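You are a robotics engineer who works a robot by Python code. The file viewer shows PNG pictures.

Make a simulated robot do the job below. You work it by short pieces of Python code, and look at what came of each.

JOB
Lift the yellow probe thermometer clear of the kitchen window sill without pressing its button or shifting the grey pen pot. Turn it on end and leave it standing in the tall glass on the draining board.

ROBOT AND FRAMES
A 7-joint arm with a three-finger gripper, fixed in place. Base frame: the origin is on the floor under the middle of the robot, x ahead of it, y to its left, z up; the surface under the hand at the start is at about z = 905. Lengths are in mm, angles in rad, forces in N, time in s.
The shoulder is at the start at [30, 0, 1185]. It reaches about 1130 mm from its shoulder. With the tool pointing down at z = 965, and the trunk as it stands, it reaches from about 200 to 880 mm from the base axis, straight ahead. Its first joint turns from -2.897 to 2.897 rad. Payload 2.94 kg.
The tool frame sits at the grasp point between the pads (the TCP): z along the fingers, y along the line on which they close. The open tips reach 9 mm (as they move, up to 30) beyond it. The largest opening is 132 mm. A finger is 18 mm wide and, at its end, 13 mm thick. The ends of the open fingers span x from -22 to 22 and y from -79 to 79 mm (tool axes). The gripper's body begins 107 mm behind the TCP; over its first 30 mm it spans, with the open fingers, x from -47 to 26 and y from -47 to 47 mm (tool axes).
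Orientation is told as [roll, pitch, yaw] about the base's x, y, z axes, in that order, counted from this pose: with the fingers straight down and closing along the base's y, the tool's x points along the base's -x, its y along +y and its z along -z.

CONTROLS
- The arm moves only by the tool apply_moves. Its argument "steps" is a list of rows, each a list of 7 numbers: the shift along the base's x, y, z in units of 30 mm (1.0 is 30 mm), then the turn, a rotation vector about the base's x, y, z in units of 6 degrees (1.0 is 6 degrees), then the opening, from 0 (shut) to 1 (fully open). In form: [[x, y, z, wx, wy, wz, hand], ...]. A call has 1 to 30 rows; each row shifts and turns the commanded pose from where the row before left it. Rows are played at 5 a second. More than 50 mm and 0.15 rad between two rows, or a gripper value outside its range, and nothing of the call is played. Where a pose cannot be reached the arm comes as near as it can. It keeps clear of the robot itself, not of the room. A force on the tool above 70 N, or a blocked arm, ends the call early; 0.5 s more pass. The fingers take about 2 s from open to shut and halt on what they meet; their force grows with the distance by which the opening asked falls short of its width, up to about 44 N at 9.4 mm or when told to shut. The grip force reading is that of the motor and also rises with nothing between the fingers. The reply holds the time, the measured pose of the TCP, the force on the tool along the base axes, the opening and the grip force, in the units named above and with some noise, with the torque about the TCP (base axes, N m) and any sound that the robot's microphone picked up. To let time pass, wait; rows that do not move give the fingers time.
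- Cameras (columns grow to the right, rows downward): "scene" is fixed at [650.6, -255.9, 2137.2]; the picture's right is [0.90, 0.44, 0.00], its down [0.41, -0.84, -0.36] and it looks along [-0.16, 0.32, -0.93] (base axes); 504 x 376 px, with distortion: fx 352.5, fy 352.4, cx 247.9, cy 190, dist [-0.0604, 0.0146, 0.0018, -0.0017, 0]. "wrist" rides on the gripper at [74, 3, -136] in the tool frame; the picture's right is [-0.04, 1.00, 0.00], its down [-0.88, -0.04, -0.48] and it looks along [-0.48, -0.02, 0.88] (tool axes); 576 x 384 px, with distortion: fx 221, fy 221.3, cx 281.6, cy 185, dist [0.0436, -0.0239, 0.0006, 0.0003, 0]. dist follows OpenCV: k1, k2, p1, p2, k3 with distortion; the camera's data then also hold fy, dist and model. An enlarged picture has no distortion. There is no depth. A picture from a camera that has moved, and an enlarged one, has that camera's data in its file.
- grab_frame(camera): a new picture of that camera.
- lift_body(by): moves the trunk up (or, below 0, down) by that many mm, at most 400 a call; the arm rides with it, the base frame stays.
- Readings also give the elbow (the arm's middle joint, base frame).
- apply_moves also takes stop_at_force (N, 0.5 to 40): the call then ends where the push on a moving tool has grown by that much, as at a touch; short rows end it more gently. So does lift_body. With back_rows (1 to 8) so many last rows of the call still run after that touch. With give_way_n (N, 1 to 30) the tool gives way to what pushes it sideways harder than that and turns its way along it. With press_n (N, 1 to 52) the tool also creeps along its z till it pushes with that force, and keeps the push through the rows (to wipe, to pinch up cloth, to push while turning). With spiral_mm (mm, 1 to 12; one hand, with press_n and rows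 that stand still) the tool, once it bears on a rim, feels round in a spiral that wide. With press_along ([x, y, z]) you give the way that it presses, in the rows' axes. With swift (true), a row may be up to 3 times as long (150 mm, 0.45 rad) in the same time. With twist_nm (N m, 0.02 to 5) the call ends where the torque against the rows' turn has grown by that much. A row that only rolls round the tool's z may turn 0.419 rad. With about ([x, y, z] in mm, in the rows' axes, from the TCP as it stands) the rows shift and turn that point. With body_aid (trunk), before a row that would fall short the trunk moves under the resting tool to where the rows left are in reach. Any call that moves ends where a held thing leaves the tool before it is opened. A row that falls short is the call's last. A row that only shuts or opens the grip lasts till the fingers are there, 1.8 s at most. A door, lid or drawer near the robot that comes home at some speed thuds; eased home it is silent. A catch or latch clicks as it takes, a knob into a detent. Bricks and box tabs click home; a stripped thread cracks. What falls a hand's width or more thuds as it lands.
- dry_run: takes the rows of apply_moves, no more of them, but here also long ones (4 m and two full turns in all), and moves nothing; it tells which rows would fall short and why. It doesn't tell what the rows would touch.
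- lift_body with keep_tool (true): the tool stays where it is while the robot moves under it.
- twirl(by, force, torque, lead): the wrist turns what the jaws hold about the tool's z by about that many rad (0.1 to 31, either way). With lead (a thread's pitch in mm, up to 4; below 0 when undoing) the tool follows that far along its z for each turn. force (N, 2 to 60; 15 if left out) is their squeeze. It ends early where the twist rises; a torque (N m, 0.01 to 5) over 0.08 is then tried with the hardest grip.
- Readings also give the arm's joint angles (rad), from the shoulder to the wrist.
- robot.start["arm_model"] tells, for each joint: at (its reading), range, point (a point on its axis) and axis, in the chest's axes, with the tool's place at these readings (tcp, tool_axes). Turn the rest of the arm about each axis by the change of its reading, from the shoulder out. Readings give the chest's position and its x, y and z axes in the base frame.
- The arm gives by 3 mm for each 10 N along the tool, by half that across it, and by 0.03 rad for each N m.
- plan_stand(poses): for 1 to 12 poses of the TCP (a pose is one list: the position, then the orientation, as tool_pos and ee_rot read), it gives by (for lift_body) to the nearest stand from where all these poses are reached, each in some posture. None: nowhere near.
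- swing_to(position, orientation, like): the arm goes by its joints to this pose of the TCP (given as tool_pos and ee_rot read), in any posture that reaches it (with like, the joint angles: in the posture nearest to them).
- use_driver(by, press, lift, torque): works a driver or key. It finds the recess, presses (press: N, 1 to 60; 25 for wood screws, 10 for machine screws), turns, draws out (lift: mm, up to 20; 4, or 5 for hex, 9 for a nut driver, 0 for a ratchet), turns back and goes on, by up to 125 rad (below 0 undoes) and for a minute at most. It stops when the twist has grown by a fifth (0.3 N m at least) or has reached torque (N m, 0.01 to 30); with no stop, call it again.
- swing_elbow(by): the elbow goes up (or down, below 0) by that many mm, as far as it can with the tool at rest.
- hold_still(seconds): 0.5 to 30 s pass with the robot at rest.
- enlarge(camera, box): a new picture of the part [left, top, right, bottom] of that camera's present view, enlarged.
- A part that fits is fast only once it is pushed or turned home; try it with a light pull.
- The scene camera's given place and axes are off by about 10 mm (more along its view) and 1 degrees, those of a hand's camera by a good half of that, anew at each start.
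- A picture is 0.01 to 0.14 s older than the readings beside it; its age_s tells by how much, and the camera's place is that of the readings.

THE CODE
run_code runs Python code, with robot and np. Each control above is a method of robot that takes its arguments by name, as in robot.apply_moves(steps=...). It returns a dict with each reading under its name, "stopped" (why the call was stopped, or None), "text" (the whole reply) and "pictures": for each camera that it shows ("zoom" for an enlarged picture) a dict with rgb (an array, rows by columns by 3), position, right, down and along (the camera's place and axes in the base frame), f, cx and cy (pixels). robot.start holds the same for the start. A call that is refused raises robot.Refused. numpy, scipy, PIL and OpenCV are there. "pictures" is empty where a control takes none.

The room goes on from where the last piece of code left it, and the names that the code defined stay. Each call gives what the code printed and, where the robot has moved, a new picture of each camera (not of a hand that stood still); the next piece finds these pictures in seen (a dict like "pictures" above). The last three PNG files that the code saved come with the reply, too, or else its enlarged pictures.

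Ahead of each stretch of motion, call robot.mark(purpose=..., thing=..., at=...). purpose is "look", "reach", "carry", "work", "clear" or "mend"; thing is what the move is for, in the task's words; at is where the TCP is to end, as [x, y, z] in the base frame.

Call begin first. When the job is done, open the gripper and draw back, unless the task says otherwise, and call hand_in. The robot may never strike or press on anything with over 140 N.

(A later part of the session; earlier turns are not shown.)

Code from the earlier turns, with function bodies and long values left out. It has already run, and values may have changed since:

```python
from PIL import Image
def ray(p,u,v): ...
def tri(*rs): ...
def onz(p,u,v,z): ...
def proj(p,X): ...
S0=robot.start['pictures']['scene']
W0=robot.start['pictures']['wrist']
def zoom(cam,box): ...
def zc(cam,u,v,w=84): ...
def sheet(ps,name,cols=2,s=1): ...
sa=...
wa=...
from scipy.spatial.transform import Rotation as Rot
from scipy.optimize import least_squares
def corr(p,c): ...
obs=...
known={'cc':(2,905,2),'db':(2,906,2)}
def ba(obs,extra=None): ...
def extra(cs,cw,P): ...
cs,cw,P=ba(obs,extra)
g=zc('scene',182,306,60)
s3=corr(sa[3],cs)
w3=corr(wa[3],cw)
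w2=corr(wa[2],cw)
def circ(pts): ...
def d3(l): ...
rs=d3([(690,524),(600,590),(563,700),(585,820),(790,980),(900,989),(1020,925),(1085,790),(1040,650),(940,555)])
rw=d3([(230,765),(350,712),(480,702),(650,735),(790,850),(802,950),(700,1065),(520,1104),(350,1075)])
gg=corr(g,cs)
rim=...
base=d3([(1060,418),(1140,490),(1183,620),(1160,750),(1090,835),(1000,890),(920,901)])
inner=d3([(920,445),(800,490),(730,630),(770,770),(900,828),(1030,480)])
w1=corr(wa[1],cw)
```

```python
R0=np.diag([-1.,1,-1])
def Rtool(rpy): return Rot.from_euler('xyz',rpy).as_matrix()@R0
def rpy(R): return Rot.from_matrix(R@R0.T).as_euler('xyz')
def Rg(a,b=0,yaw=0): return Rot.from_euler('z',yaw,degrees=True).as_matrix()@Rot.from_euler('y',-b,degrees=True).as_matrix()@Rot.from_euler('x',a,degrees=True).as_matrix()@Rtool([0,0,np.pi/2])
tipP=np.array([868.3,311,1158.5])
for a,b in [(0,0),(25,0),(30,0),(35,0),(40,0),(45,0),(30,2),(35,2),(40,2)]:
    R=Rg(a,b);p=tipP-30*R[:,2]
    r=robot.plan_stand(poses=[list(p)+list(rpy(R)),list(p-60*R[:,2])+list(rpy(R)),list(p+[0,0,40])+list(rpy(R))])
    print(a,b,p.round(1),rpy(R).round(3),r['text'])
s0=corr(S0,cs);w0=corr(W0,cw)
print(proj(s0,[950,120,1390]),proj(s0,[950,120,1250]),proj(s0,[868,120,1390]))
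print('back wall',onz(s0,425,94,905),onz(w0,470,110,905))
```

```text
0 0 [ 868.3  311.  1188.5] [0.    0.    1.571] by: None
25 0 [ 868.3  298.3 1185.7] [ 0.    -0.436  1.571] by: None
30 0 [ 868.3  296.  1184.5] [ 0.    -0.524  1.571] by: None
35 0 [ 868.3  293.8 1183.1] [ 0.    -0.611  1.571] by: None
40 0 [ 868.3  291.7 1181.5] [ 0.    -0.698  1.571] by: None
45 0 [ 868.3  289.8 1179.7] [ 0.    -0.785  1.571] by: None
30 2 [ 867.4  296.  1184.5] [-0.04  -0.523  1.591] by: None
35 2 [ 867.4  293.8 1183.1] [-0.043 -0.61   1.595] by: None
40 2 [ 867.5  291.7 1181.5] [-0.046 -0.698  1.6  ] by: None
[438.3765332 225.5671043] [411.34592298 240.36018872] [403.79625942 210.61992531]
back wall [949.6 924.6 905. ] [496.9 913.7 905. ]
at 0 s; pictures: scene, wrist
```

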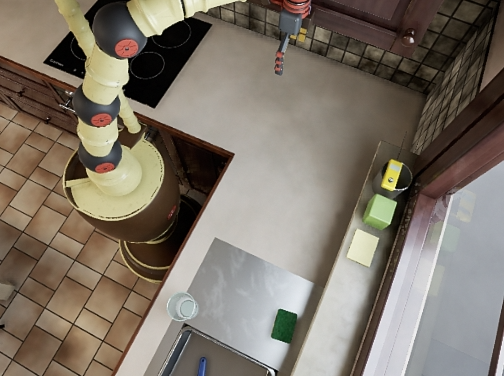

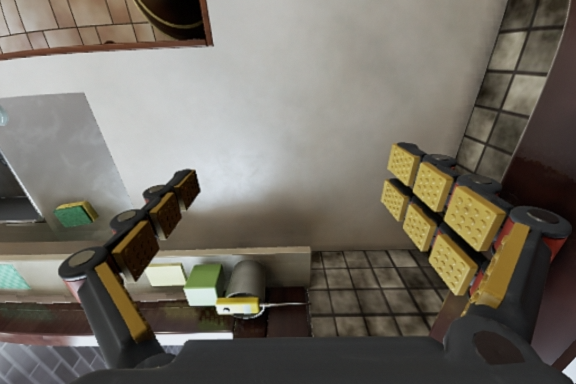

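```python
cur_p=np.array(robot.start['tool_pos']);cur_R=Rtool(robot.start['ee_rot'])
def row(p0,Ra,p1,Rb,h):
    return list((np.array(p1)-p0)/30)+list(Rot.from_matrix(Rb@Ra.T).as_rotvec()/np.radians(6))+[h]
for a in (0,20,35,45,60):
  out=[]
  for b in (0,3,5,8,12,16,20,30):
    R=Rg(a,b);p=tipP-30*R[:,2]
    r=robot.plan_stand(poses=[list(p)+list(rpy(R))])
    out.append((b,r['text']))
  print(a,out)
for a,b in [(35,0),(40,0),(40,3)]:
  for dz in (0,-200):
    R=Rg(a,b);p=tipP-30*R[:,2]+[0,0,dz]
    print(a,b,dz,robot.dry_run(steps=[row(cur_p,cur_R,p,R,.5)])['text'])
```

```text
0 [(0, 'by: None'), (3, 'by: None'), (5, 'by: None'), (8, 'by: None'), (12, 'by: None'), (16, 'by: 200.0'), (20, 'by: 200.0'), (30, 'by: 200.0')]
20 [(0, 'by: None'), (3, 'by: None'), (5, 'by: None'), (8, 'by: None'), (12, 'by: 200.0'), (16, 'by: 200.0'), (20, 'by: 200.0'), (30, 'by: 200.0')]
35 [(0, 'by: None'), (3, 'by: None'), (5, 'by: None'), (8, 'by: 200.0'), (12, 'by: 200.0'), (16, 'by: 200.0'), (20, 'by: 100.0'), (30, 'by: 100.0')]
45 [(0, 'by: None'), (3, 'by: None'), (5, 'by: None'), (8, 'by: 100.0'), (12, 'by: 100.0'), (16, 'by: 100.0'), (20, 'by: 100.0'), (30, 'by: 100.0')]
60 [(0, 'by: None'), (3, 'by: None'), (5, 'by: None'), (8, 'by: 100.0'), (12, 'by: 100.0'), (16, 'by: 100.0'), (20, 'by: 100.0'), (30, 'by: 0.0')]
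35 0 0 would fall short: row 1 (row 1: the arm is stretched; short by 11.0 mm and 0.035 rad; the last pose is in reach with the trunk moved by 50.0 mm; with body_aid the robot looks for a place from which the rows are in reach)
35 0 -200 every row is in reach
40 0 0 would fall short: row 1 (row 1: the arm is stretched; short by 4.0 mm and 0.017 rad; the last pose is in reach with the trunk moved by 50.0 mm; with body_aid the robot looks for a place from which the rows are in reach)
40 0 -200 every row is in reach
40 3 0 every row is in reach
40 3 -200 every row is in reach
at 0 s; pictures: scene, wrist
```

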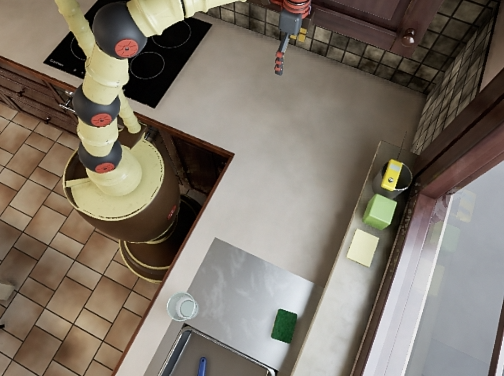

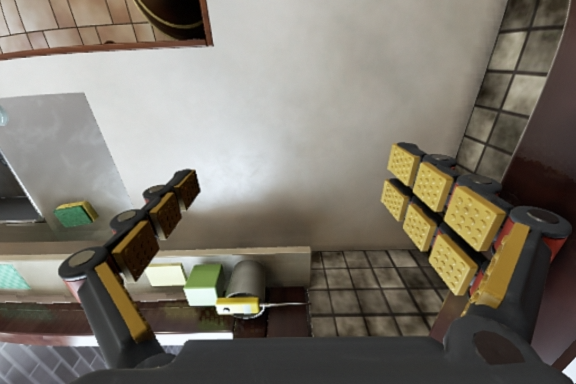

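```python
for a,b in [(25,2),(30,2),(35,0),(35,2),(40,2)]:
  for dz in (-150,-200):
    best=None
    for dx in range(0,45,5):
        R=Rg(a,b);p=tipP-30*R[:,2]+[dx,0,dz]
        t=robot.dry_run(steps=[row(cur_p,cur_R,p,R,.5)])['text']
        if t.startswith('every'):best=dx
        else:break
    print(a,b,dz,best,t[:90])
a,b=36,2
R=Rg(a,b);pg=tipP-30*R[:,2];D=np.array([0,0,-180.])
for yaw in (-20,0,20,40):
    T=Rot.from_euler('z',yaw,degrees=True).as_matrix()@Rot.from_euler('x',-90,degrees=True).as_matrix()
    Rf=T@R;off=T@(pg-P['tip'])
    wp=[(cur_p,cur_R),(pg+D-70*R[:,2],R),(pg+D,R),(pg+D+[0,0,60],R),(np.array([455,-281,1100])+off+D,Rf),(np.array([455,-281,915])+off+D,Rf),(np.array([455,-281,915])+off+D-120*Rf[:,2],Rf)]
    print(yaw,off.round(),robot.dry_run(steps=[row(*wp[i],*wp[i+1],.5) for i in range(len(wp)-1)])['text'])
```

```text
25 2 -150 15 would fall short: row 1 (row 1: the arm is stretched; short by 9.0 mm and 0.017 rad; the l
25 2 -200 15 would fall short: row 1 (row 1: the arm is stretched; short by 3.0 mm and 0.0 rad; the las
30 2 -150 20 would fall short: row 1 (row 1: the arm is stretched; short by 8.0 mm and 0.017 rad; no cl
30 2 -200 25 would fall short: row 1 (row 1: the arm is stretched; short by 8.0 mm and 0.017 rad; no cl
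35 0 -150 15 would fall short: row 1 (row 1: the arm is stretched; short by 6.0 mm and 0.017 rad; no cl
35 0 -200 20 would fall short: row 1 (row 1: the arm is stretched; short by 8.0 mm and 0.017 rad; no cl
35 2 -150 25 would fall short: row 1 (row 1: the arm is stretched; short by 8.0 mm and 0.017 rad; no cl
35 2 -200 25 would fall short: row 1 (row 1: the arm is stretched; short by 5.0 mm and 0.017 rad; no cl
40 2 -150 25 would fall short: row 1 (row 1: the arm is stretched; short by 3.0 mm and 0.017 rad; the l
40 2 -200 30 would fall short: row 1 (row 1: the arm is stretched; short by 7.0 mm and 0.017 rad; no cl
-20 [  8.  21. 210.] every row is in reach
0 [ -0.  22. 210.] every row is in reach
20 [ -8.  21. 210.] every row is in reach
40 [-15.  17. 210.] every row is in reach
at 0 s; pictures: scene, wrist
```

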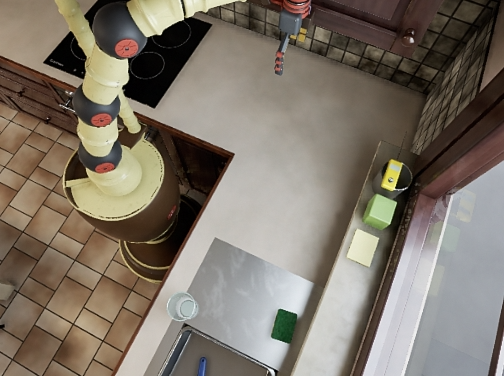

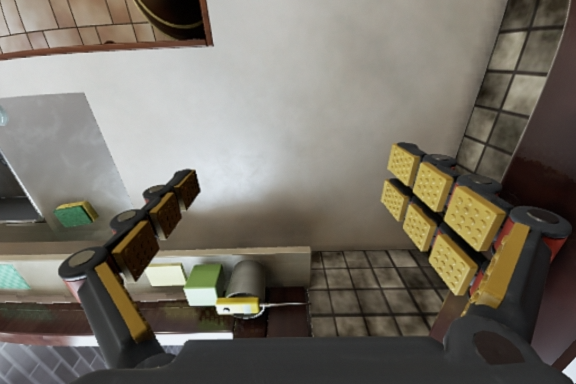

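```python
fo=[zc('wrist',185,190,96),zc('wrist',405,182,130)]
st0=robot.start
last=robot.start
def pose(r): return np.array(r['tool_pos'],float),Rtool(r['ee_rot'])
def ease(t): return t*t*(3-2*t)
def path_rows(p0,Ra,ctrl,Rb,n,h0,h1,rot=(0,1)):
    pts=[np.array(p0,float)]+[np.array(c,float) for c in ctrl]
    def bez(s):
        q=pts
        while len(q)>1:q=[(1-s)*q[i]+s*q[i+1] for i in range(len(q)-1)]
        return q[0]
    rv=Rot.from_matrix(Rb@Ra.T).as_rotvec()
    W=[]
    for i in range(n+1):
        t=i/n;u=min(max((t-rot[0])/(rot[1]-rot[0]),0),1)
        W.append((bez(ease(t)),Rot.from_rotvec(rv*ease(u)).as_matrix()@Ra))
    return [[float(x) for x in row(*W[i],*W[i+1],h0+(h1-h0)*min(1,(i+1)/(0.7*n)))] for i in range(n)],W
Rgr=Rg(35,1.5)
p1=np.array([835,250,1262.])
robot.mark(purpose='reach',thing='yellow probe thermometer',at=list(p1))
last=robot.lift_body(by=170,keep_tool=True);print(last['text'])
p,R=pose(last)
rows,W=path_rows(p,R,[[700,270,1320],p1],Rgr,22,1,0.45)
d=robot.dry_run(steps=rows)['text'];print(d)
if d.startswith('every') and not last['stopped']:
    last=robot.apply_moves(steps=rows);print(last['text'])
```

```text
clock: 3.1
tool_pos: [450.5, 454.0, 1348.9]
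ee_rot: [-0.003, 0.002, 0.001]
force: [-0.5, -0.1, -0.1]
wrist_torque: [0.0, 0.01, 0.03]
width: 132.1
finger_force: 0.1
joint angles: [-0.824, 0.309, 0.197, 1.456, 0.0, 1.176, 0.824]
elbow: [178.5, 155.5, 1741.4]
trunk travel left (down, up): [-418.0, 122.0]
chest position: [4.7, 6.6, 1352.8]
chest axes: [[1.0, 0.0, -0.0036], [0.0, 1.0, -0.0042], [0.0036, 0.0042, 1.0]]
every row is in reach
clock: 8.5
tool_pos: [833.9, 248.9, 1265.6]
ee_rot: [-0.03, -0.611, 1.587]
force: [0.0, 0.1, -0.2]
wrist_torque: [-0.02, -0.02, 0.0]
width: 59.0
finger_force: 0.1
joint angles: [-0.117, 0.881, 0.161, 0.826, 0.644, 1.237, -1.669]
elbow: [415.6, 43.7, 1573.0]
joints allow a turn about the tool's z of: [4.538, -1.396]
trunk travel left (down, up): [-418.0, 122.0]
chest position: [9.3, 1.2, 1352.4]
chest axes: [[1.0, 0.0, -0.0069], [0.0, 1.0, -0.0019], [0.0069, 0.0019, 1.0]]
at 8 s; pictures: scene, wrist, 144_zoom.png, 145_zoom.png
```

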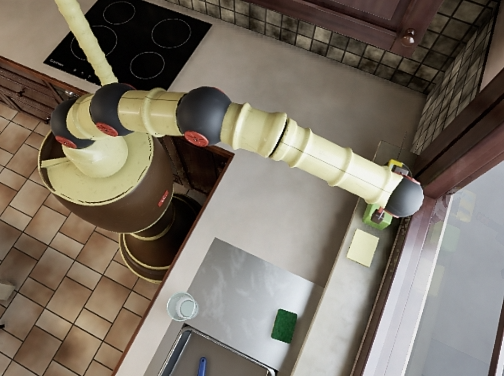

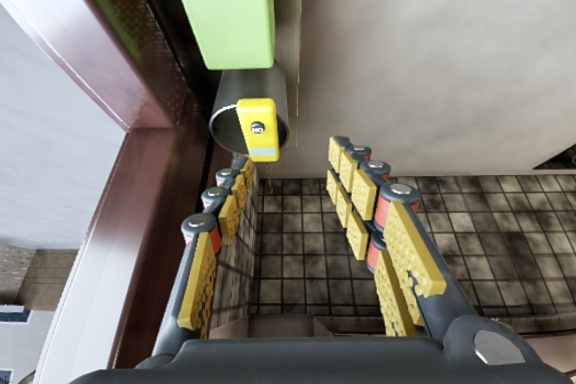

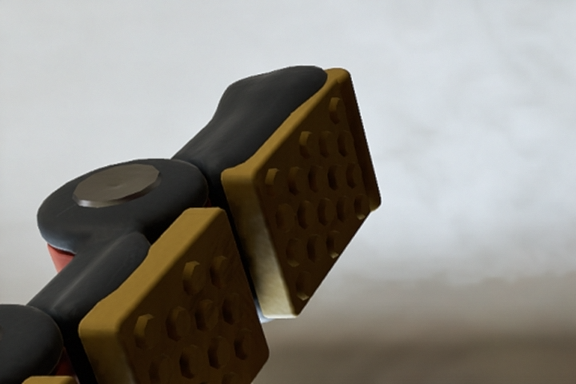

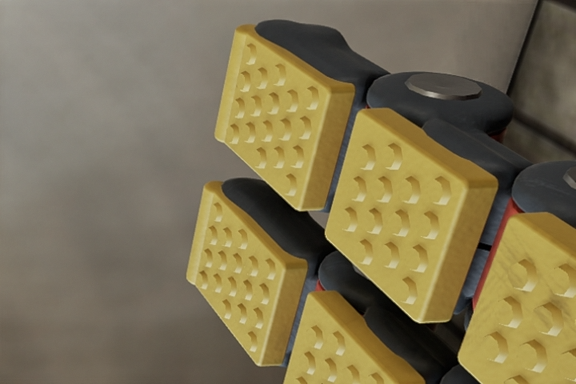

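```python
st1=last
b1=zc('wrist',255,130,110);f1=zc('wrist',290,165,140);sl1=zc('wrist',280,165,96)
def up(p,name,s=3): Image.fromarray(p['rgb']).resize((p['rgb'].shape[1]*s,p['rgb'].shape[0]*s),Image.LANCZOS).save(name)
up(b1,'b1.png',2);up(f1,'f1.png',2);up(sl1,'sl1.png',2)
```

```text
at 8 s; pictures: b1.png, f1.png, sl1.png
```

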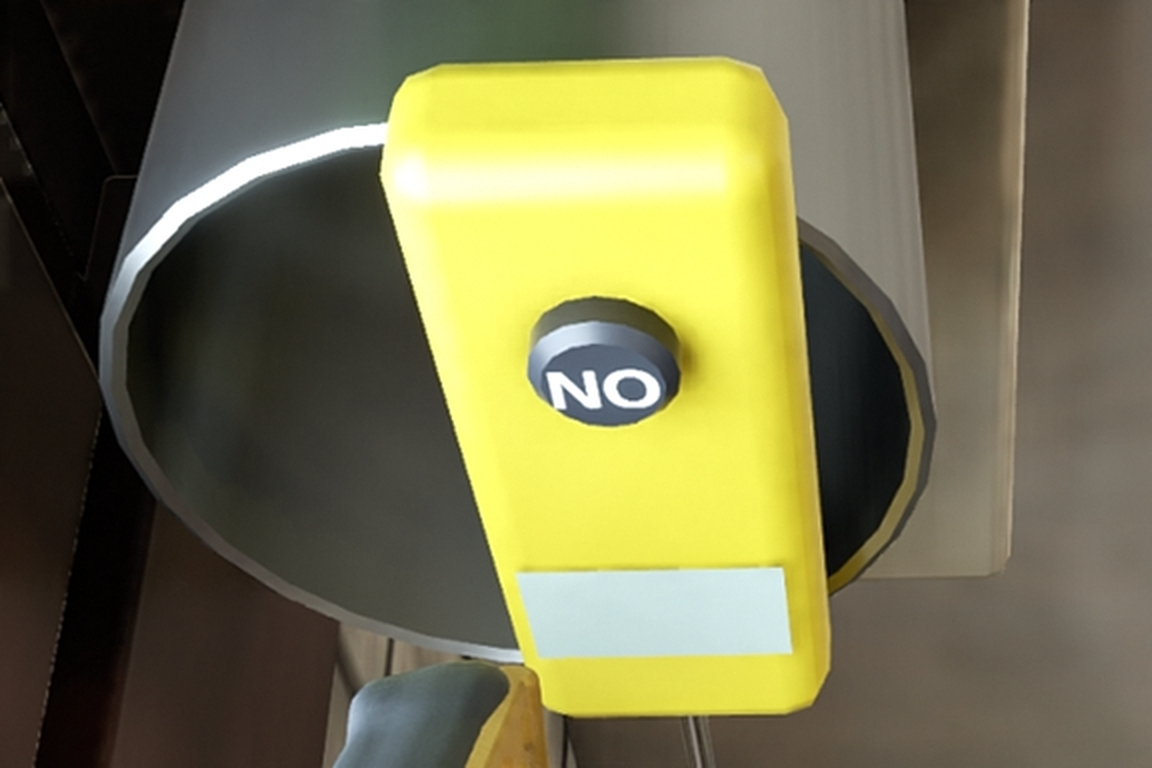

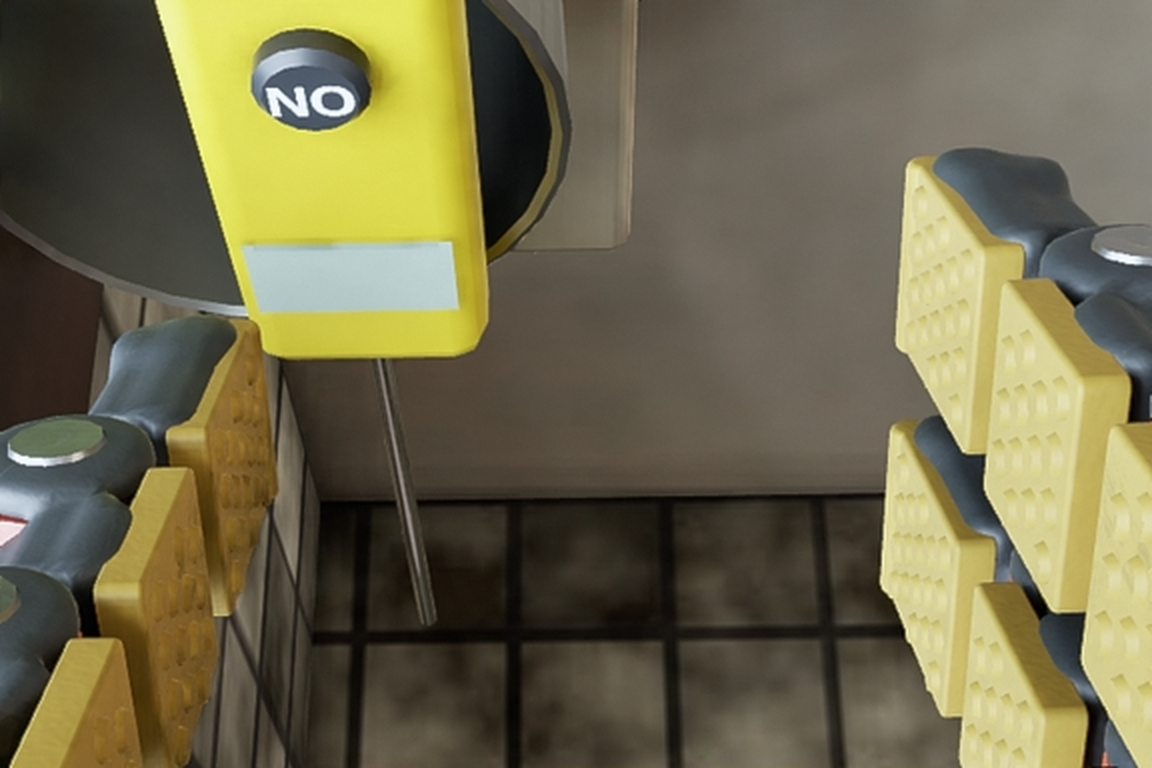

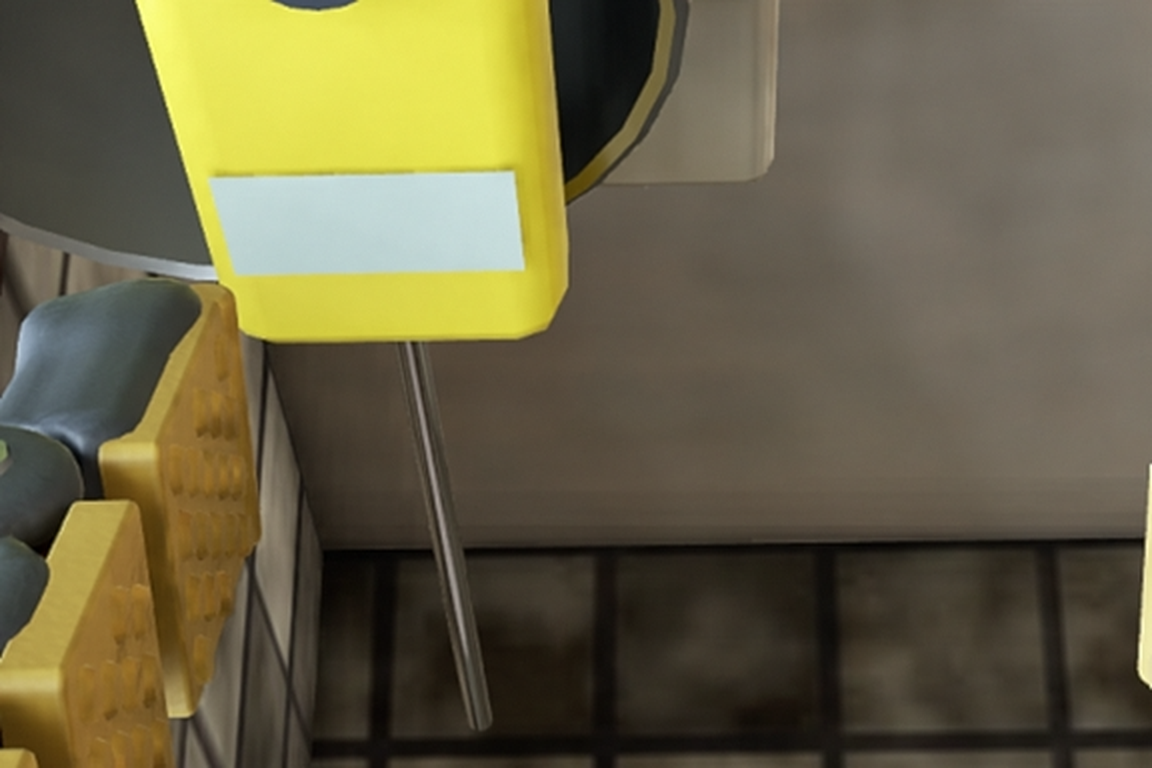

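```python
def h2(u,v): return ((u+.5)/2-.5,(v+.5)/2-.5)
obs['btn'].append(('w',b1,*h2(605,385)))
obs['d1'].append(('w',b1,*h2(792,653)));obs['d2'].append(('w',b1,*h2(783,567)))
obs['d3'].append(('w',b1,*h2(516,573)));obs['d4'].append(('w',b1,*h2(539,658)))
obs['tip'].append(('w',sl1,*h2(481,724)))
obs['sill'].append(('w',sl1,*h2(762,179)))
fobs=[(st0,fo[0],(347,69),(9,-1)),(st0,fo[0],(381,207),(-9,-1)),(st0,fo[1],(236,26),(22,1)),(st0,fo[1],(215,139),(4,1)),(st0,fo[1],(205,183),(-4,1)),(st0,fo[1],(186,280),(-22,1)),
(st1,f1,h2(258,322),(9,-1)),(st1,f1,h2(277,497),(-9,-1)),(st1,f1,h2(907,160),(22,1)),(st1,f1,h2(895,347),(4,1)),(st1,f1,h2(890,425),(-4,1)),(st1,f1,h2(880,587),(-22,1))]
def intool(st,p,cw):
    t,R=pose(st);q=corr(p,cw)
    q['position']=R.T@(q['position']-t)
    for k in('right','down','along'):q[k]=R.T@q[k]
    return q
def showf(cw):
  for st,p,uv,(x,s) in fobs:
    o,d=ray(intool(st,p,cw),*uv);print(st['width'],x,s,(o+d*(x-o[0])/d[0]).round(1),(o+d*(s*st['width']/2-o[1])/d[1]).round(1))
cs,cw,P=ba(obs,extra)
showf(cw)
print(intool(st0,fo[0],np.zeros(6))['position'],intool(st1,f1,np.zeros(6))['position'])
```

```text
cost 9.121428772719698 [-1.4719e+00  1.7748e+00 -2.7909e+00  9.2000e-03  1.0200e-02  1.6200e-02
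 -5.5139e+00  2.1350e+00  3.1310e+00  1.9000e-03 -7.0000e-03 -2.8000e-03]
cc [338.8 299.2 905. ] [3.4 2.5 1.8]
db [419.1 -31.3 905.6] [4.2 3.6 1.7]
n1 [ 842.2  155.1 1061. ] [2.7 2.9 2.9]
n2 [ 917.1   55.8 1061.2] [3.2 3.5 2.9]
btn [ 869.8  301.  1172.9] [1.8 2.4 3.1]
tip [ 870.4  496.6 1159.3] [1.5 1.9 3.4]
d1 [ 854.2  357.7 1168. ] [1.7 2.2 3.2]
d2 [ 854.2  340.  1167.9] [1.7 2.2 3.1]
d3 [ 886.2  339.5 1168.3] [1.7 2.4 3.2]
d4 [ 886.1  356.9 1168.6] [1.7 2.3 3.2]
sill [ 823.3  507.7 1046.9] [1.5 1.7 4.1]
sp [ 759.5 -203.8  932. ] [4.5 4.4 2.7]
132.1 9 -1 [  9.  -66.3   6.9] [  9.2 -66.    6.4]
132.1 -9 -1 [ -9.  -65.9   5.7] [ -9.2 -66.    6.2]
132.1 22 1 [22.  66.4  5.9] [22.2 66.   5.2]
132.1 4 1 [ 4.  66.3  5.4] [ 4.3 66.   4.8]
132.1 -4 1 [-4.  66.5  6. ] [-3.6 66.   5.2]
132.1 -22 1 [-22.   66.2   5.4] [-21.8  66.    5.1]
59.0 9 -1 [  9. -31.  29.] [ 12.2 -29.5  20.3]
59.0 -9 -1 [ -9.  -30.9  27.6] [ -5.1 -29.5  19.6]
59.0 22 1 [22.  30.1 29.7] [22.9 29.5 26.5]
59.0 4 1 [ 4.  29.9 28.8] [ 4.8 29.5 26.9]
59.0 -4 1 [-4.  29.8 28.4] [-3.4 29.5 27.1]
59.0 -22 1 [-22.   29.7  28.1] [-21.5  29.5  27.3]
[  73.56881658    3.20118525 -136.05980906] [  73.92868825    2.74813396 -136.89823525]
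at 8 s; pictures: none, as the robot has not moved
```

```python
def extra2(cs,cw,P):
    r=list(extra(cs,cw,P))
    for st,p,uv,(x,s) in fobs:
        zt=8.2 if st['width']>100 else 29.2
        xx={9:8.7,-9:-8.7,22:21.7,-22:-21.7,4:4.3,-4:-4.3}[x]
        r+=list((proj(intool(st,p,cw),[xx,s*(st['width']/2+0.7),zt])-uv)/(p['f']*1.0/170))
    r+=[(P['d1'][2]-P[k][2])/0.3 for k in('d2','d3','d4')]
    return np.array(r)
cs,cw,P=ba(obs,extra2);showf(cw)
s3=corr(sa[3],cs);w3=corr(wa[3],cw);B1=corr(b1,cw)
rb=[h2(*p) for p in [(385,123),(250,158),(170,208),(105,315),(100,390),(160,505),(290,597),(440,650),(800,216),(900,305),(936,420),(895,535),(835,592)]]
for z in (1146,1148,1150,1152):
    print(z,circ([onz(s3,*p,z) for p in rs]).tolist(),circ([onz(w3,*p,z) for p in rw]).tolist(),circ([onz(B1,*p,z) for p in rb]).tolist())
```

```text
cost 13.040836311305863 [-1.0152e+00  2.1569e+00 -6.0560e-01  9.7000e-03  1.0300e-02  1.5600e-02
 -5.4567e+00  1.3388e+00  4.2903e+00  1.4000e-03 -6.5000e-03 -3.7000e-03]
cc [339.2 299.6 904.9] [1.1 1.4 1.7]
db [419.7 -30.3 905.3] [1.3 2.1 1.6]
n1 [ 842.2  155.9 1060.2] [1.4 1.5 1.7]
n2 [ 917.1   56.8 1060.4] [1.7 1.8 1.7]
btn [ 869.7  301.6 1171.9] [0.5 1.3 1.2]
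tip [ 870.1  497.2 1158.3] [0.7 1.4 1.3]
d1 [ 854.   358.2 1167.2] [0.5 1.3 1.1]
d2 [ 854.   340.5 1167.1] [0.5 1.3 1.1]
d3 [ 886.   340.2 1167.2] [0.5 1.4 1.2]
d4 [ 886.1  357.7 1167.3] [0.5 1.4 1.2]
sill [ 823.1  508.2 1046. ] [0.7 1.3 1.8]
sp [ 759.7 -202.5  931.4] [2.  2.3 2.3]
132.1 9 -1 [  9.  -66.2   8.3] [  9.1 -66.    8. ]
132.1 -9 -1 [ -9.  -65.7   7.1] [ -9.4 -66.    7.9]
132.1 22 1 [22.  66.7  7.7] [22.5 66.   6.3]
132.1 4 1 [ 4.  66.6  7.1] [ 4.6 66.   5.9]
132.1 -4 1 [-4.  66.7  7.6] [-3.3 66.   6.3]
132.1 -22 1 [-22.   66.5   7. ] [-21.4  66.    6.2]
59.0 9 -1 [  9.  -30.9  30.4] [ 12.  -29.5  22.4]
59.0 -9 -1 [ -9.  -30.7  29. ] [ -5.5 -29.5  21.8]
59.0 22 1 [22.  30.3 31.4] [23.2 29.5 27.4]
59.0 4 1 [ 4.  30.1 30.4] [ 5.1 29.5 27.7]
59.0 -4 1 [-4.  29.9 30. ] [-3.  29.5 27.8]
59.0 -22 1 [-22.   29.9  29.7] [-21.   29.5  27.9]
1146 [886.9, 338.6, 49.6, 0.5] [890.6, 335.3, 50.1, 0.3] [886.4, 340.0, 50.8, 0.3]
1148 [886.4, 337.4, 49.5, 0.5] [887.6, 336.0, 49.8, 0.3] [885.9, 337.6, 50.3, 0.4]
1150 [886.0, 336.2, 49.4, 0.5] [884.6, 336.7, 49.5, 0.3] [885.3, 335.2, 49.7, 0.3]
1152 [885.5, 334.9, 49.3, 0.5] [881.5, 337.4, 49.2, 0.3] [884.8, 332.8, 49.2, 0.3]
at 8 s; pictures: none, as the robot has not moved
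```

```python
tipP=np.array([870.0,305.5,1156.5]);pg=tipP-30*Rgr[:,2]
p2=pg-28*Rgr[:,2]
robot.mark(purpose='reach',thing='yellow probe thermometer',at=[float(x) for x in pg])
p,R=pose(last)
rows,W=path_rows(p,R,[pg-62*Rgr[:,2],p2],Rgr,8,.45,.45)
d=robot.dry_run(steps=rows)['text'];print(d,p2,rpy(Rgr))
if d.startswith('every'):
    last=robot.apply_moves(steps=rows);print(last['text'])
st2=last
b2=zc('wrist',285,160,140);up(b2,'b2.png',2)
```

```text
every row is in reach [ 868.75631176  272.23256669 1203.9945378 ] [-0.03195623 -0.61062531  1.58912357]
clock: 10.6
tool_pos: [869.9, 272.7, 1205.0]
ee_rot: [-0.028, -0.61, 1.587]
force: [0.6, -0.5, 0.5]
wrist_torque: [-0.02, 0.02, 0.03]
width: 59.0
finger_force: 0.1
joint angles: [-0.138, 1.094, 0.103, 0.637, 0.639, 1.251, -1.63]
elbow: [447.0, 55.0, 1498.5]
joints allow a turn about the tool's z of: [4.538, -1.396]
trunk travel left (down, up): [-418.0, 122.0]
chest position: [10.0, 3.3, 1351.2]
chest axes: [[1.0, 0.0, -0.0075], [0.0, 1.0, -0.0021], [0.0075, 0.0021, 1.0]]
at 11 s; pictures: scene, wrist, b2.png
```

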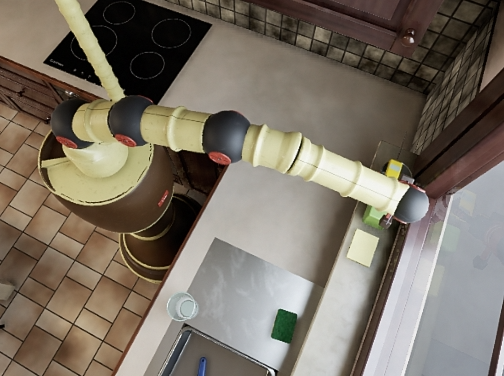

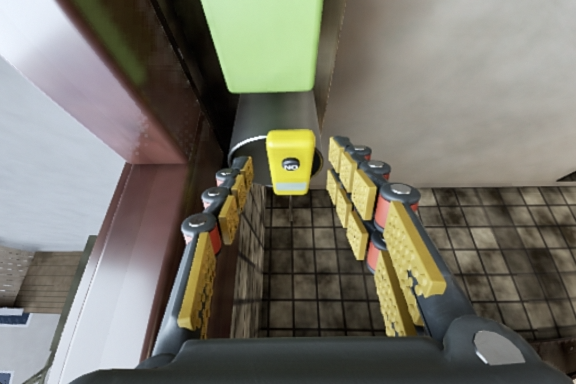

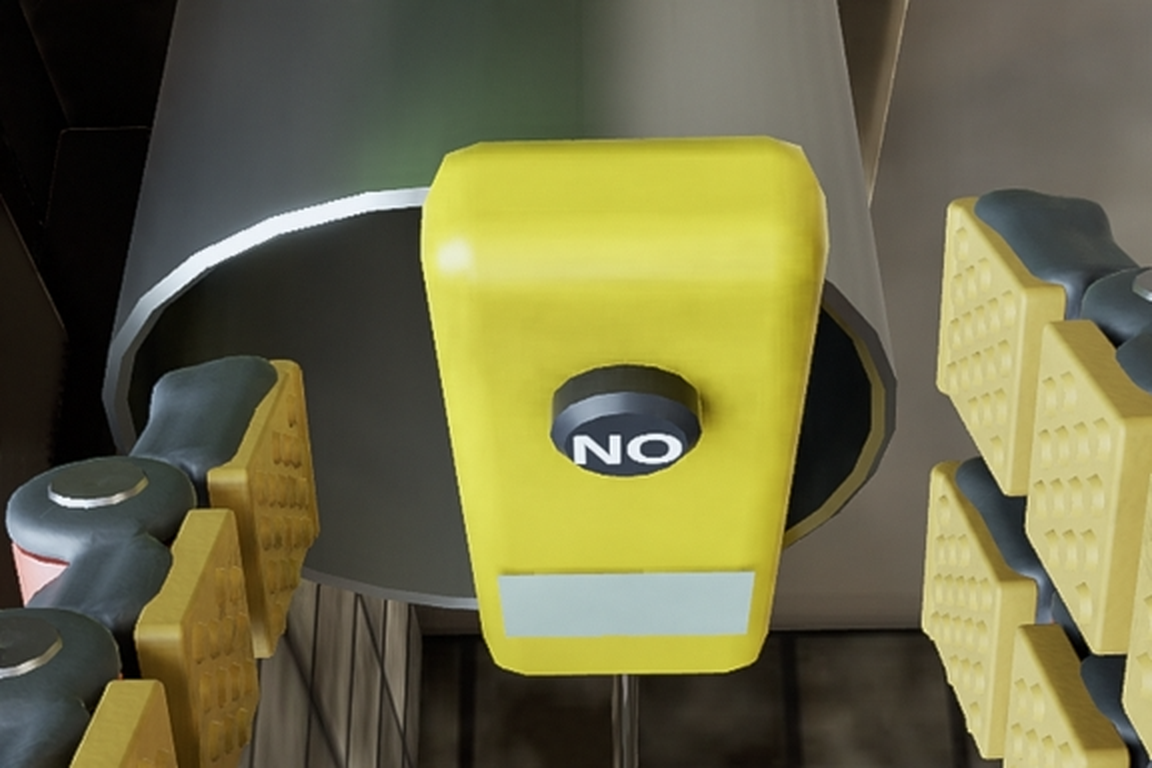

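```python
new={'btn':(627,445),'d1':(747,634),'d2':(754,571),'d3':(498,575),'d4':(507,637)}
B2=corr(b2,cw)
for k,uv in new.items():
    print(k,(proj(B2,P[k])*2+.5).round(1),uv);obs[k].append(('w',b2,*h2(*uv)))
cs,cw,P=ba(obs,extra2)
s3=corr(sa[3],cs);w3=corr(wa[3],cw);B1=corr(b1,cw);B2=corr(b2,cw)
rb2=[h2(*p) for p in [(428,187),(360,193),(268,217),(192,256),(138,302),(107,360),(827,281),(875,330),(897,385),(893,435),(868,480),(832,520),(790,546),(470,609),(350,591)]]
for z in (1147,1148,1149,1150,1151):
    print(z,circ([onz(s3,*p,z) for p in rs]).tolist(),circ([onz(w3,*p,z) for p in rw]).tolist(),circ([onz(B1,*p,z) for p in rb]).tolist(),circ([onz(B2,*p,z) for p in rb2]).tolist())
print('sides',[onz(B2,*h2(*p),1163).tolist() for p in [(425,290),(825,280),(481,630),(771,625)]],'tail',onz(B2,*h2(625,138),1151))
```

```text
btn [629.2 440.4] (627, 445)
d1 [746.3 630. ] (747, 634)
d2 [754.3 568. ] (754, 571)
d3 [498.7 571.6] (498, 575)
d4 [507.  632.3] (507, 637)
cost 14.616169590454813 [-1.8630e+00  1.6894e+00 -9.7480e-01  8.9000e-03  1.1200e-02  1.5200e-02
 -5.1785e+00  1.0005e+00  4.4835e+00 -6.0000e-04 -8.1000e-03 -3.8000e-03]
cc [340.  299.  904.9] [0.9 1.1 1.7]
db [420.3 -31.  905.6] [1.2 1.8 1.6]
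n1 [ 842.3  155.4 1061.5] [1.2 1.4 1.3]
n2 [ 917.4   56.1 1061.7] [1.4 1.6 1.3]
btn [ 869.8  301.1 1172.7] [0.4 1.  0.7]
tip [ 870.4  496.6 1159.1] [0.6 1.  0.8]
d1 [ 854.1  357.7 1168. ] [0.4 1.  0.6]
d2 [ 854.1  339.9 1167.9] [0.4 1.  0.7]
d3 [ 886.1  339.6 1168.1] [0.4 1.  0.7]
d4 [ 886.1  357.2 1168.2] [0.4 1.  0.7]
sill [ 823.5  507.6 1047. ] [0.7 1.  1.1]
sp [ 760.1 -203.1  933. ] [1.6 2.2 2. ]
1147 [887.1, 338.0, 49.6, 0.5] [890.7, 334.8, 50.2, 0.4] [886.4, 339.3, 50.6, 0.3] [886.3, 341.2, 51.3, 0.2]
1148 [886.8, 337.4, 49.6, 0.5] [889.2, 335.2, 50.0, 0.4] [886.1, 338.1, 50.3, 0.3] [886.2, 339.5, 50.9, 0.2]
1149 [886.6, 336.8, 49.5, 0.5] [887.7, 335.5, 49.9, 0.4] [885.8, 336.9, 50.1, 0.3] [886.0, 337.9, 50.5, 0.2]
1150 [886.4, 336.1, 49.5, 0.5] [886.2, 335.8, 49.7, 0.4] [885.6, 335.7, 49.8, 0.3] [885.9, 336.3, 50.1, 0.2]
1151 [886.1, 335.6, 49.4, 0.5] [884.7, 336.2, 49.6, 0.4] [885.3, 334.5, 49.5, 0.3] [885.8, 334.6, 49.7, 0.2]
sides [[890.1, 286.6, 1163.0], [850.0, 286.3, 1163.0], [890.4, 366.3, 1163.0], [850.1, 365.9, 1163.0]] tail [ 869.8  278.5 1151. ]
at 11 s; pictures: none, as the robot has not moved
```

```python
tipP=np.array([870.1,305.6,1157.4])
p,R=pose(last);pg=tipP-30*R[:,2]
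robot.mark(purpose='reach',thing='yellow probe thermometer',at=[float(x) for x in pg])
rows,W=path_rows(p,R,[pg],R,7,.45,.45)
last=robot.apply_moves(steps=rows,stop_at_force=3);print(pg,last['text'])
st3=last
p,R=pose(last);print('tips',p+30*R[:,2])
b3=zc('wrist',290,170,140);up(b3,'b3.png',2)
```

```text
[ 869.53857539  288.40935921 1181.9798021 ] clock: 12.4
tool_pos: [869.2, 287.3, 1179.6]
ee_rot: [-0.028, -0.608, 1.585]
force: [0.2, 0.5, -0.6]
wrist_torque: [-0.04, 0.02, 0.02]
width: 59.0
finger_force: 0.0
joint angles: [-0.157, 1.117, 0.113, 0.632, 0.644, 1.216, -1.632]
elbow: [449.1, 65.5, 1488.8]
joints allow a turn about the tool's z of: [4.538, -1.396]
trunk travel left (down, up): [-418.0, 122.0]
chest position: [10.0, 3.5, 1351.2]
chest axes: [[1.0, 0.0, -0.0075], [0.0, 1.0, -0.0022], [0.0075, 0.0022, 1.0]]
tips [ 869.79650346  304.4402946  1154.9858885 ]
at 12 s; pictures: scene, wrist, b3.png
```

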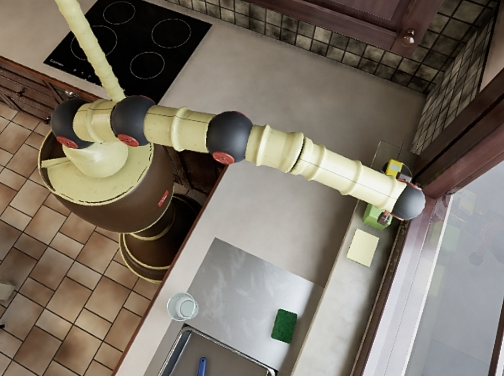

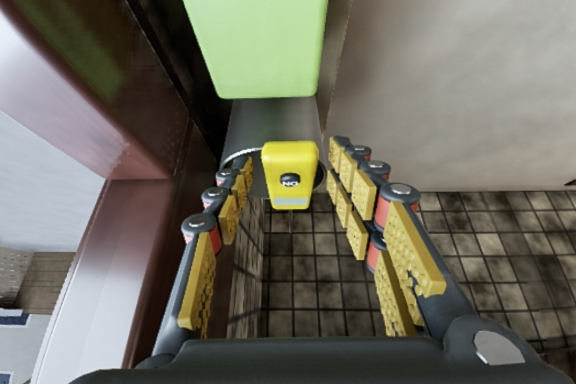

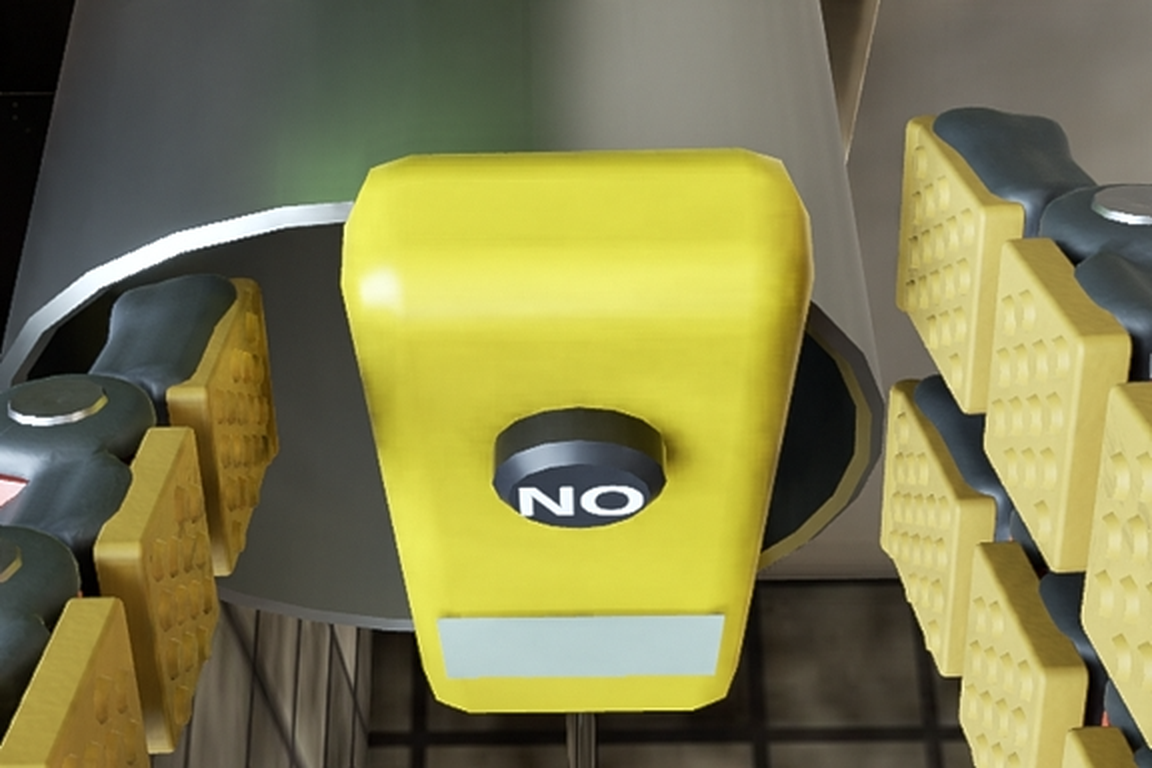

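```python
new={'btn':(581,495),'d1':(717,675),'d2':(724,614),'d3':(438,618),'d4':(449,678)}
B3=corr(b3,cw)
for k,uv in new.items():print(k,(proj(B3,P[k])*2+.5).round(1),uv)
def fitshift(B,new):
    s=least_squares(lambda t:np.concatenate([proj(B,P[k]+t)-h2(*uv) for k,uv in new.items()]+[t/3]),np.zeros(3));return s.x
print(fitshift(B3,new))
p,R=pose(last)
th=np.linspace(0,2*np.pi,720)
rimP=np.c_[886+49.9*np.cos(th),336+49.9*np.sin(th),np.full_like(th,1150.1)]
T=(rimP-p)@R
for y in (18.5,20,23,26,29):
    m=(abs(T[:,1]-y)<.3)&(rimP[:,1]<336);print(y,T[m][0].round(1))
for y in (-19,-30,-40,-43):
    m=(abs(T[:,1]-y)<.3)&(rimP[:,1]<336);print(y,T[m][0].round(1))
print('body mid in tool',((np.array([870.1,298,1159])-p)@R).round(1))
```

```text
btn [576.8 503.9] (581, 495)
d1 [711.6 680.8] (717, 675)
d2 [720.6 621. ] (724, 614)
d3 [432.6 624.5] (438, 618)
d4 [444.  683.1] (449, 678)
[-0.50938632 -0.24010992 -0.68694882]
18.5 [ 6.  18.7 31.2]
20 [ 4.7 20.2 32.1]
23 [ 2.  23.1 33.9]
26 [-1.5 26.1 36.3]
29 [-6.3 29.2 39.5]
-19 [ 18.  -19.1  24. ]
-30 [ 16.6 -29.8  25.2]
-40 [ 13.4 -39.8  27.8]
-43 [ 12.  -42.9  28.8]
body mid in tool [ 3.  -0.4 23. ]
at 12 s; pictures: none, as the robot has not moved
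```

```python
rows=[[0,0,1.0/30,0,0,0,0.38],[0,0,0,0,0,0,0.33],[0,0,0,0,0,0,0.29],[0,0,0,0,0,0,0.23],[0,0,0,0,0,0,0.23]]
last=robot.apply_moves(steps=rows);print(last['text'])
st4=last
b4=zc('wrist',290,170,140);up(b4,'b4.png',2)
```

```text
clock: 15.0
tool_pos: [868.0, 286.8, 1180.1]
ee_rot: [-0.029, -0.609, 1.587]
force: [0.2, 0.5, 0.3]
mean force: [0.13, -0.14, 0.21]
wrist_torque: [0.04, -0.02, 0.0]
width: 39.6
finger_force: 40.1
joint angles: [-0.157, 1.112, 0.117, 0.635, 0.644, 1.215, -1.634]
elbow: [450.8, 67.5, 1487.6]
joints allow a turn about the tool's z of: [4.538, -1.396]
trunk travel left (down, up): [-418.0, 122.0]
chest position: [9.9, 3.6, 1351.2]
chest axes: [[1.0, 0.0, -0.0074], [0.0, 1.0, -0.0023], [0.0074, 0.0023, 1.0]]
at 15 s; pictures: scene, wrist, b4.png
```

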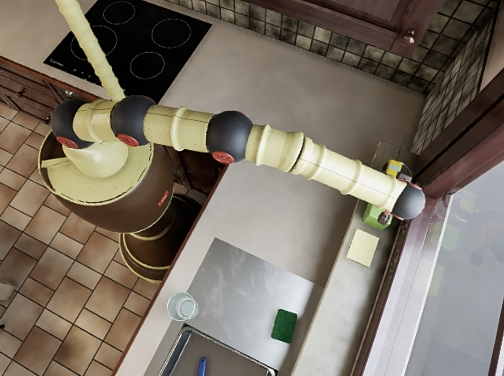

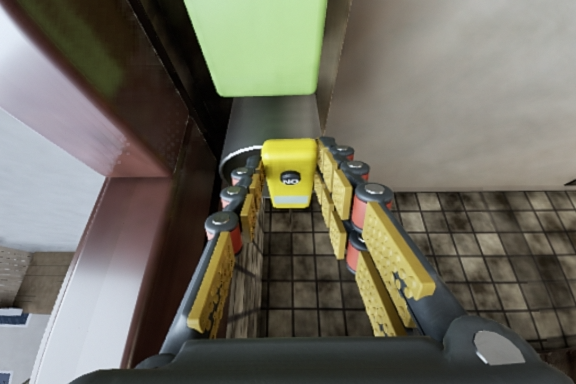

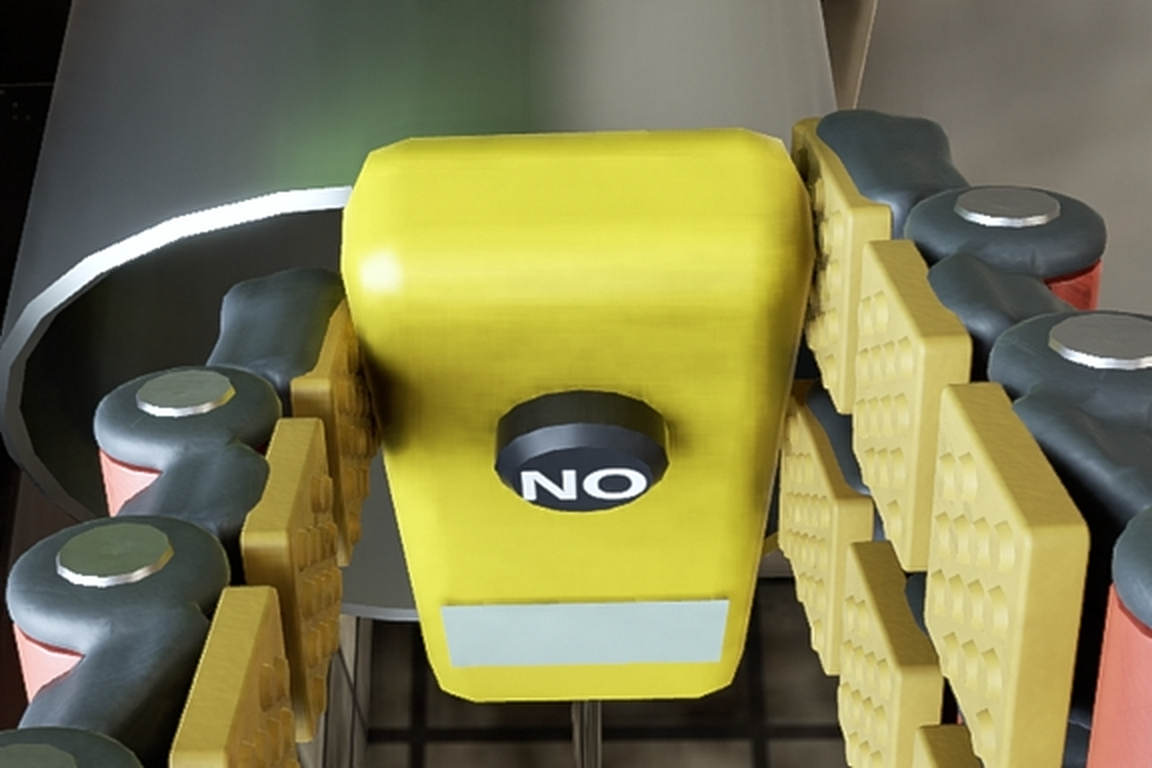

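```python
p,R=pose(last)
p5=p+[-25,-8,60]
robot.mark(purpose='carry',thing='yellow probe thermometer',at=[float(x) for x in p5])
rows,W=path_rows(p,R,[p+[0,0,25],p+[0,0,50],p5],R,8,.23,.23)
last=robot.apply_moves(steps=rows);print(last['text'])
st5=last
b5=zc('wrist',290,190,190);up(b5,'b5.png',2)
```

```text
clock: 17.1
tool_pos: [842.5, 279.9, 1241.1]
ee_rot: [-0.025, -0.611, 1.584]
force: [-0.9, 0.1, -0.3]
wrist_torque: [-0.03, 0.0, -0.01]
width: 39.6
finger_force: 40.5
joint angles: [-0.154, 0.946, 0.154, 0.764, 0.648, 1.22, -1.637]
elbow: [427.3, 59.8, 1548.8]
joints allow a turn about the tool's z of: [4.538, -1.396]
trunk travel left (down, up): [-418.0, 122.0]
chest position: [9.8, 3.6, 1351.2]
chest axes: [[1.0, 0.0, -0.0073], [0.0, 1.0, -0.0023], [0.0073, 0.0023, 1.0]]
at 17 s; pictures: scene, wrist, b5.png
```

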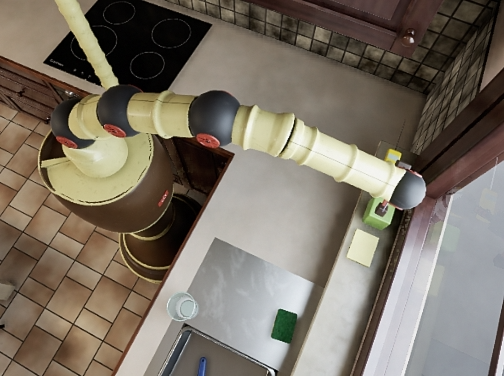

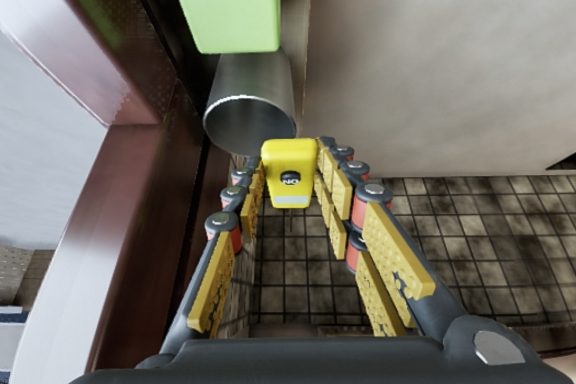

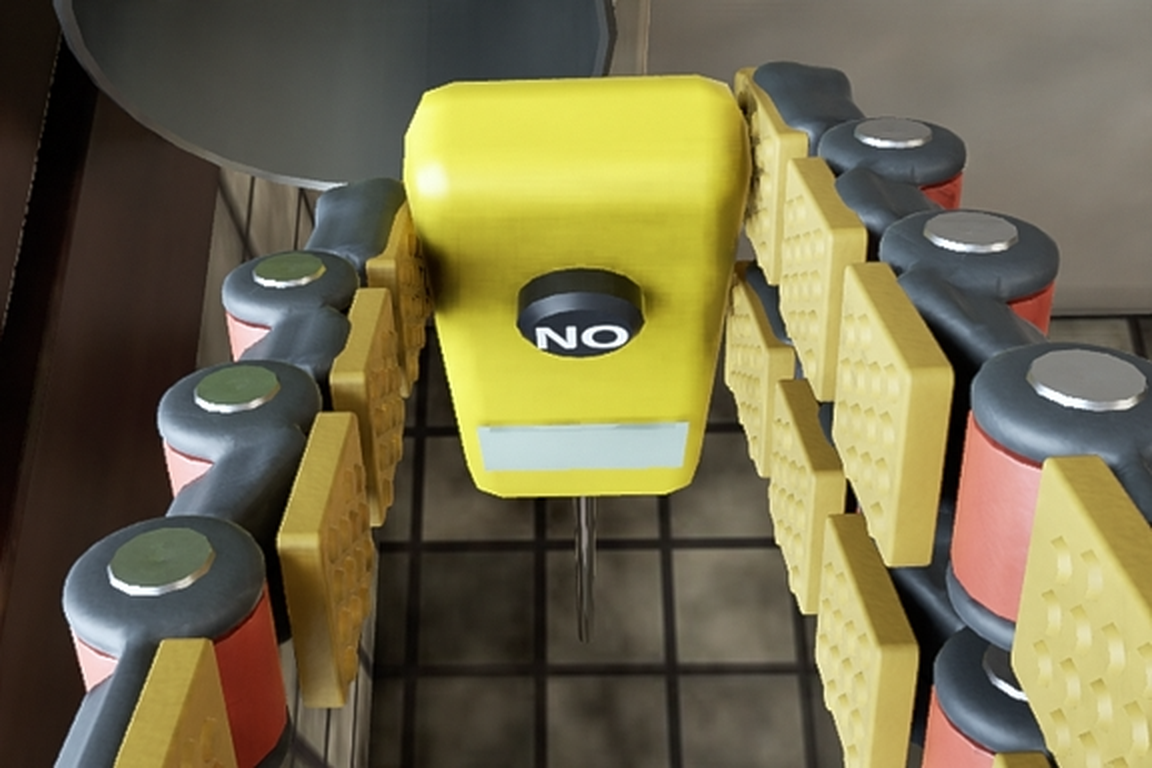

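```python
p,R=pose(last);B5=corr(b5,cw)
new5={'btn':(580,333),'d1':(683,467),'d2':(688,422),'d3':(478,426),'d4':(485,471),'tip':(584,637)}
def fitbody(views,init,prior=(30,.1)):
    R_i,t_i=init;c=P['d2']
    def f(x,X): return Rot.from_rotvec(x[3:]).as_matrix()@R_i@(X-c)+R_i@c+t_i+x[:3]
    s=least_squares(lambda x:np.concatenate([proj(B,f(x,P[k]))-h2(*uv) for B,new in views for k,uv in new.items()]+[x[:3]/prior[0],x[3:]/prior[1]]),np.zeros(6))
    print('fit',s.x.round(3),round(s.cost,2));return lambda X:f(s.x,np.array(X,float))
p4,R4=pose(st4)
F=fitbody([(B5,new5)],(R@R4.T,p-R@R4.T@p4))
tipT=R.T@(F(P['tip'])-p);tailT=R.T@(F([870.1,277.5,1159.1])-p)
body_T={k:R.T@(F(P[k])-p) for k in new5}
print('tip,tail in tool',tipT.round(1),tailT.round(1))
ax=R@(tipT-tailT);ax/=np.linalg.norm(ax);print(ax)
want=np.array([0,np.sin(np.radians(8)),-np.cos(np.radians(8))])
Rf=Rot.align_vectors([want,[-1,0,0]],[ax,R[:,1]],weights=[100,1])[0].as_matrix()@R
G=np.array([455.5,-281.])
p6=np.r_[G+[0,6],1105]-Rf@tipT
rows,W=path_rows(p,R,[[690,235,1290],[470,-60,1335],p6],Rf,27,.23,.23,rot=(.12,.92))
for q,Rq in W[::3]:print(q.round(),(q+Rq@tipT).round())
d=robot.dry_run(steps=rows)['text'];print(d)
if d.startswith('every'):
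    robot.mark(purpose='carry',thing='yellow probe thermometer',at=[float(x) for x in p6])
    last=robot.apply_moves(steps=rows);print(last['text'])
    st6=last
    b6=zc('wrist',290,215,170);up(b6,'b6.png',2)
    g6=zc('scene',170,296,90);up(g6,'g6.png',2)
```

```text
fit [-1.537  0.044 -1.13  -0.    -0.007  0.006] 1.72
tip,tail in tool [-159.5    0.5  138.3] [20.1 -0.5 12.8]
[-0.00341716  0.99999326  0.00134631]
[ 842.  280. 1241.] [ 843.  490. 1219.]
[ 827.  274. 1246.] [ 827.  484. 1224.]
[ 782.  252. 1259.] [ 782.  460. 1224.]
[ 715.  200. 1277.] [ 716.  398. 1204.]
[ 636.  117. 1296.] [ 637.  289. 1173.]
[ 561.   10. 1311.] [ 562.  139. 1143.]
[ 503. -100. 1319.] [ 504.  -23. 1122.]
[ 470. -195. 1320.] [ 471. -163. 1112.]
[ 457. -259. 1318.] [ 458. -251. 1107.]
[ 455. -282. 1316.] [ 456. -275. 1105.]
every row is in reach
clock: 23.5
tool_pos: [455.9, -282.7, 1316.4]
ee_rot: [-0.001, 0.818, 1.575]
force: [0.7, -0.4, -1.5]
wrist_torque: [0.0, -0.02, -0.01]
width: 39.6
finger_force: 40.0
joint angles: [0.204, -0.122, 0.557, 1.908, -1.077, 0.946, -1.04]
elbow: [130.0, -20.3, 1759.6]
joints allow a turn about the tool's z of: [4.363, -1.92]
trunk travel left (down, up): [-418.0, 122.0]
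chest position: [4.8, 1.8, 1352.6]
chest axes: [[1.0, 0.0, -0.0034], [0.0, 1.0, -0.0001], [0.0034, 0.0001, 1.0]]
at 23 s; pictures: scene, wrist, b6.png, g6.png
```

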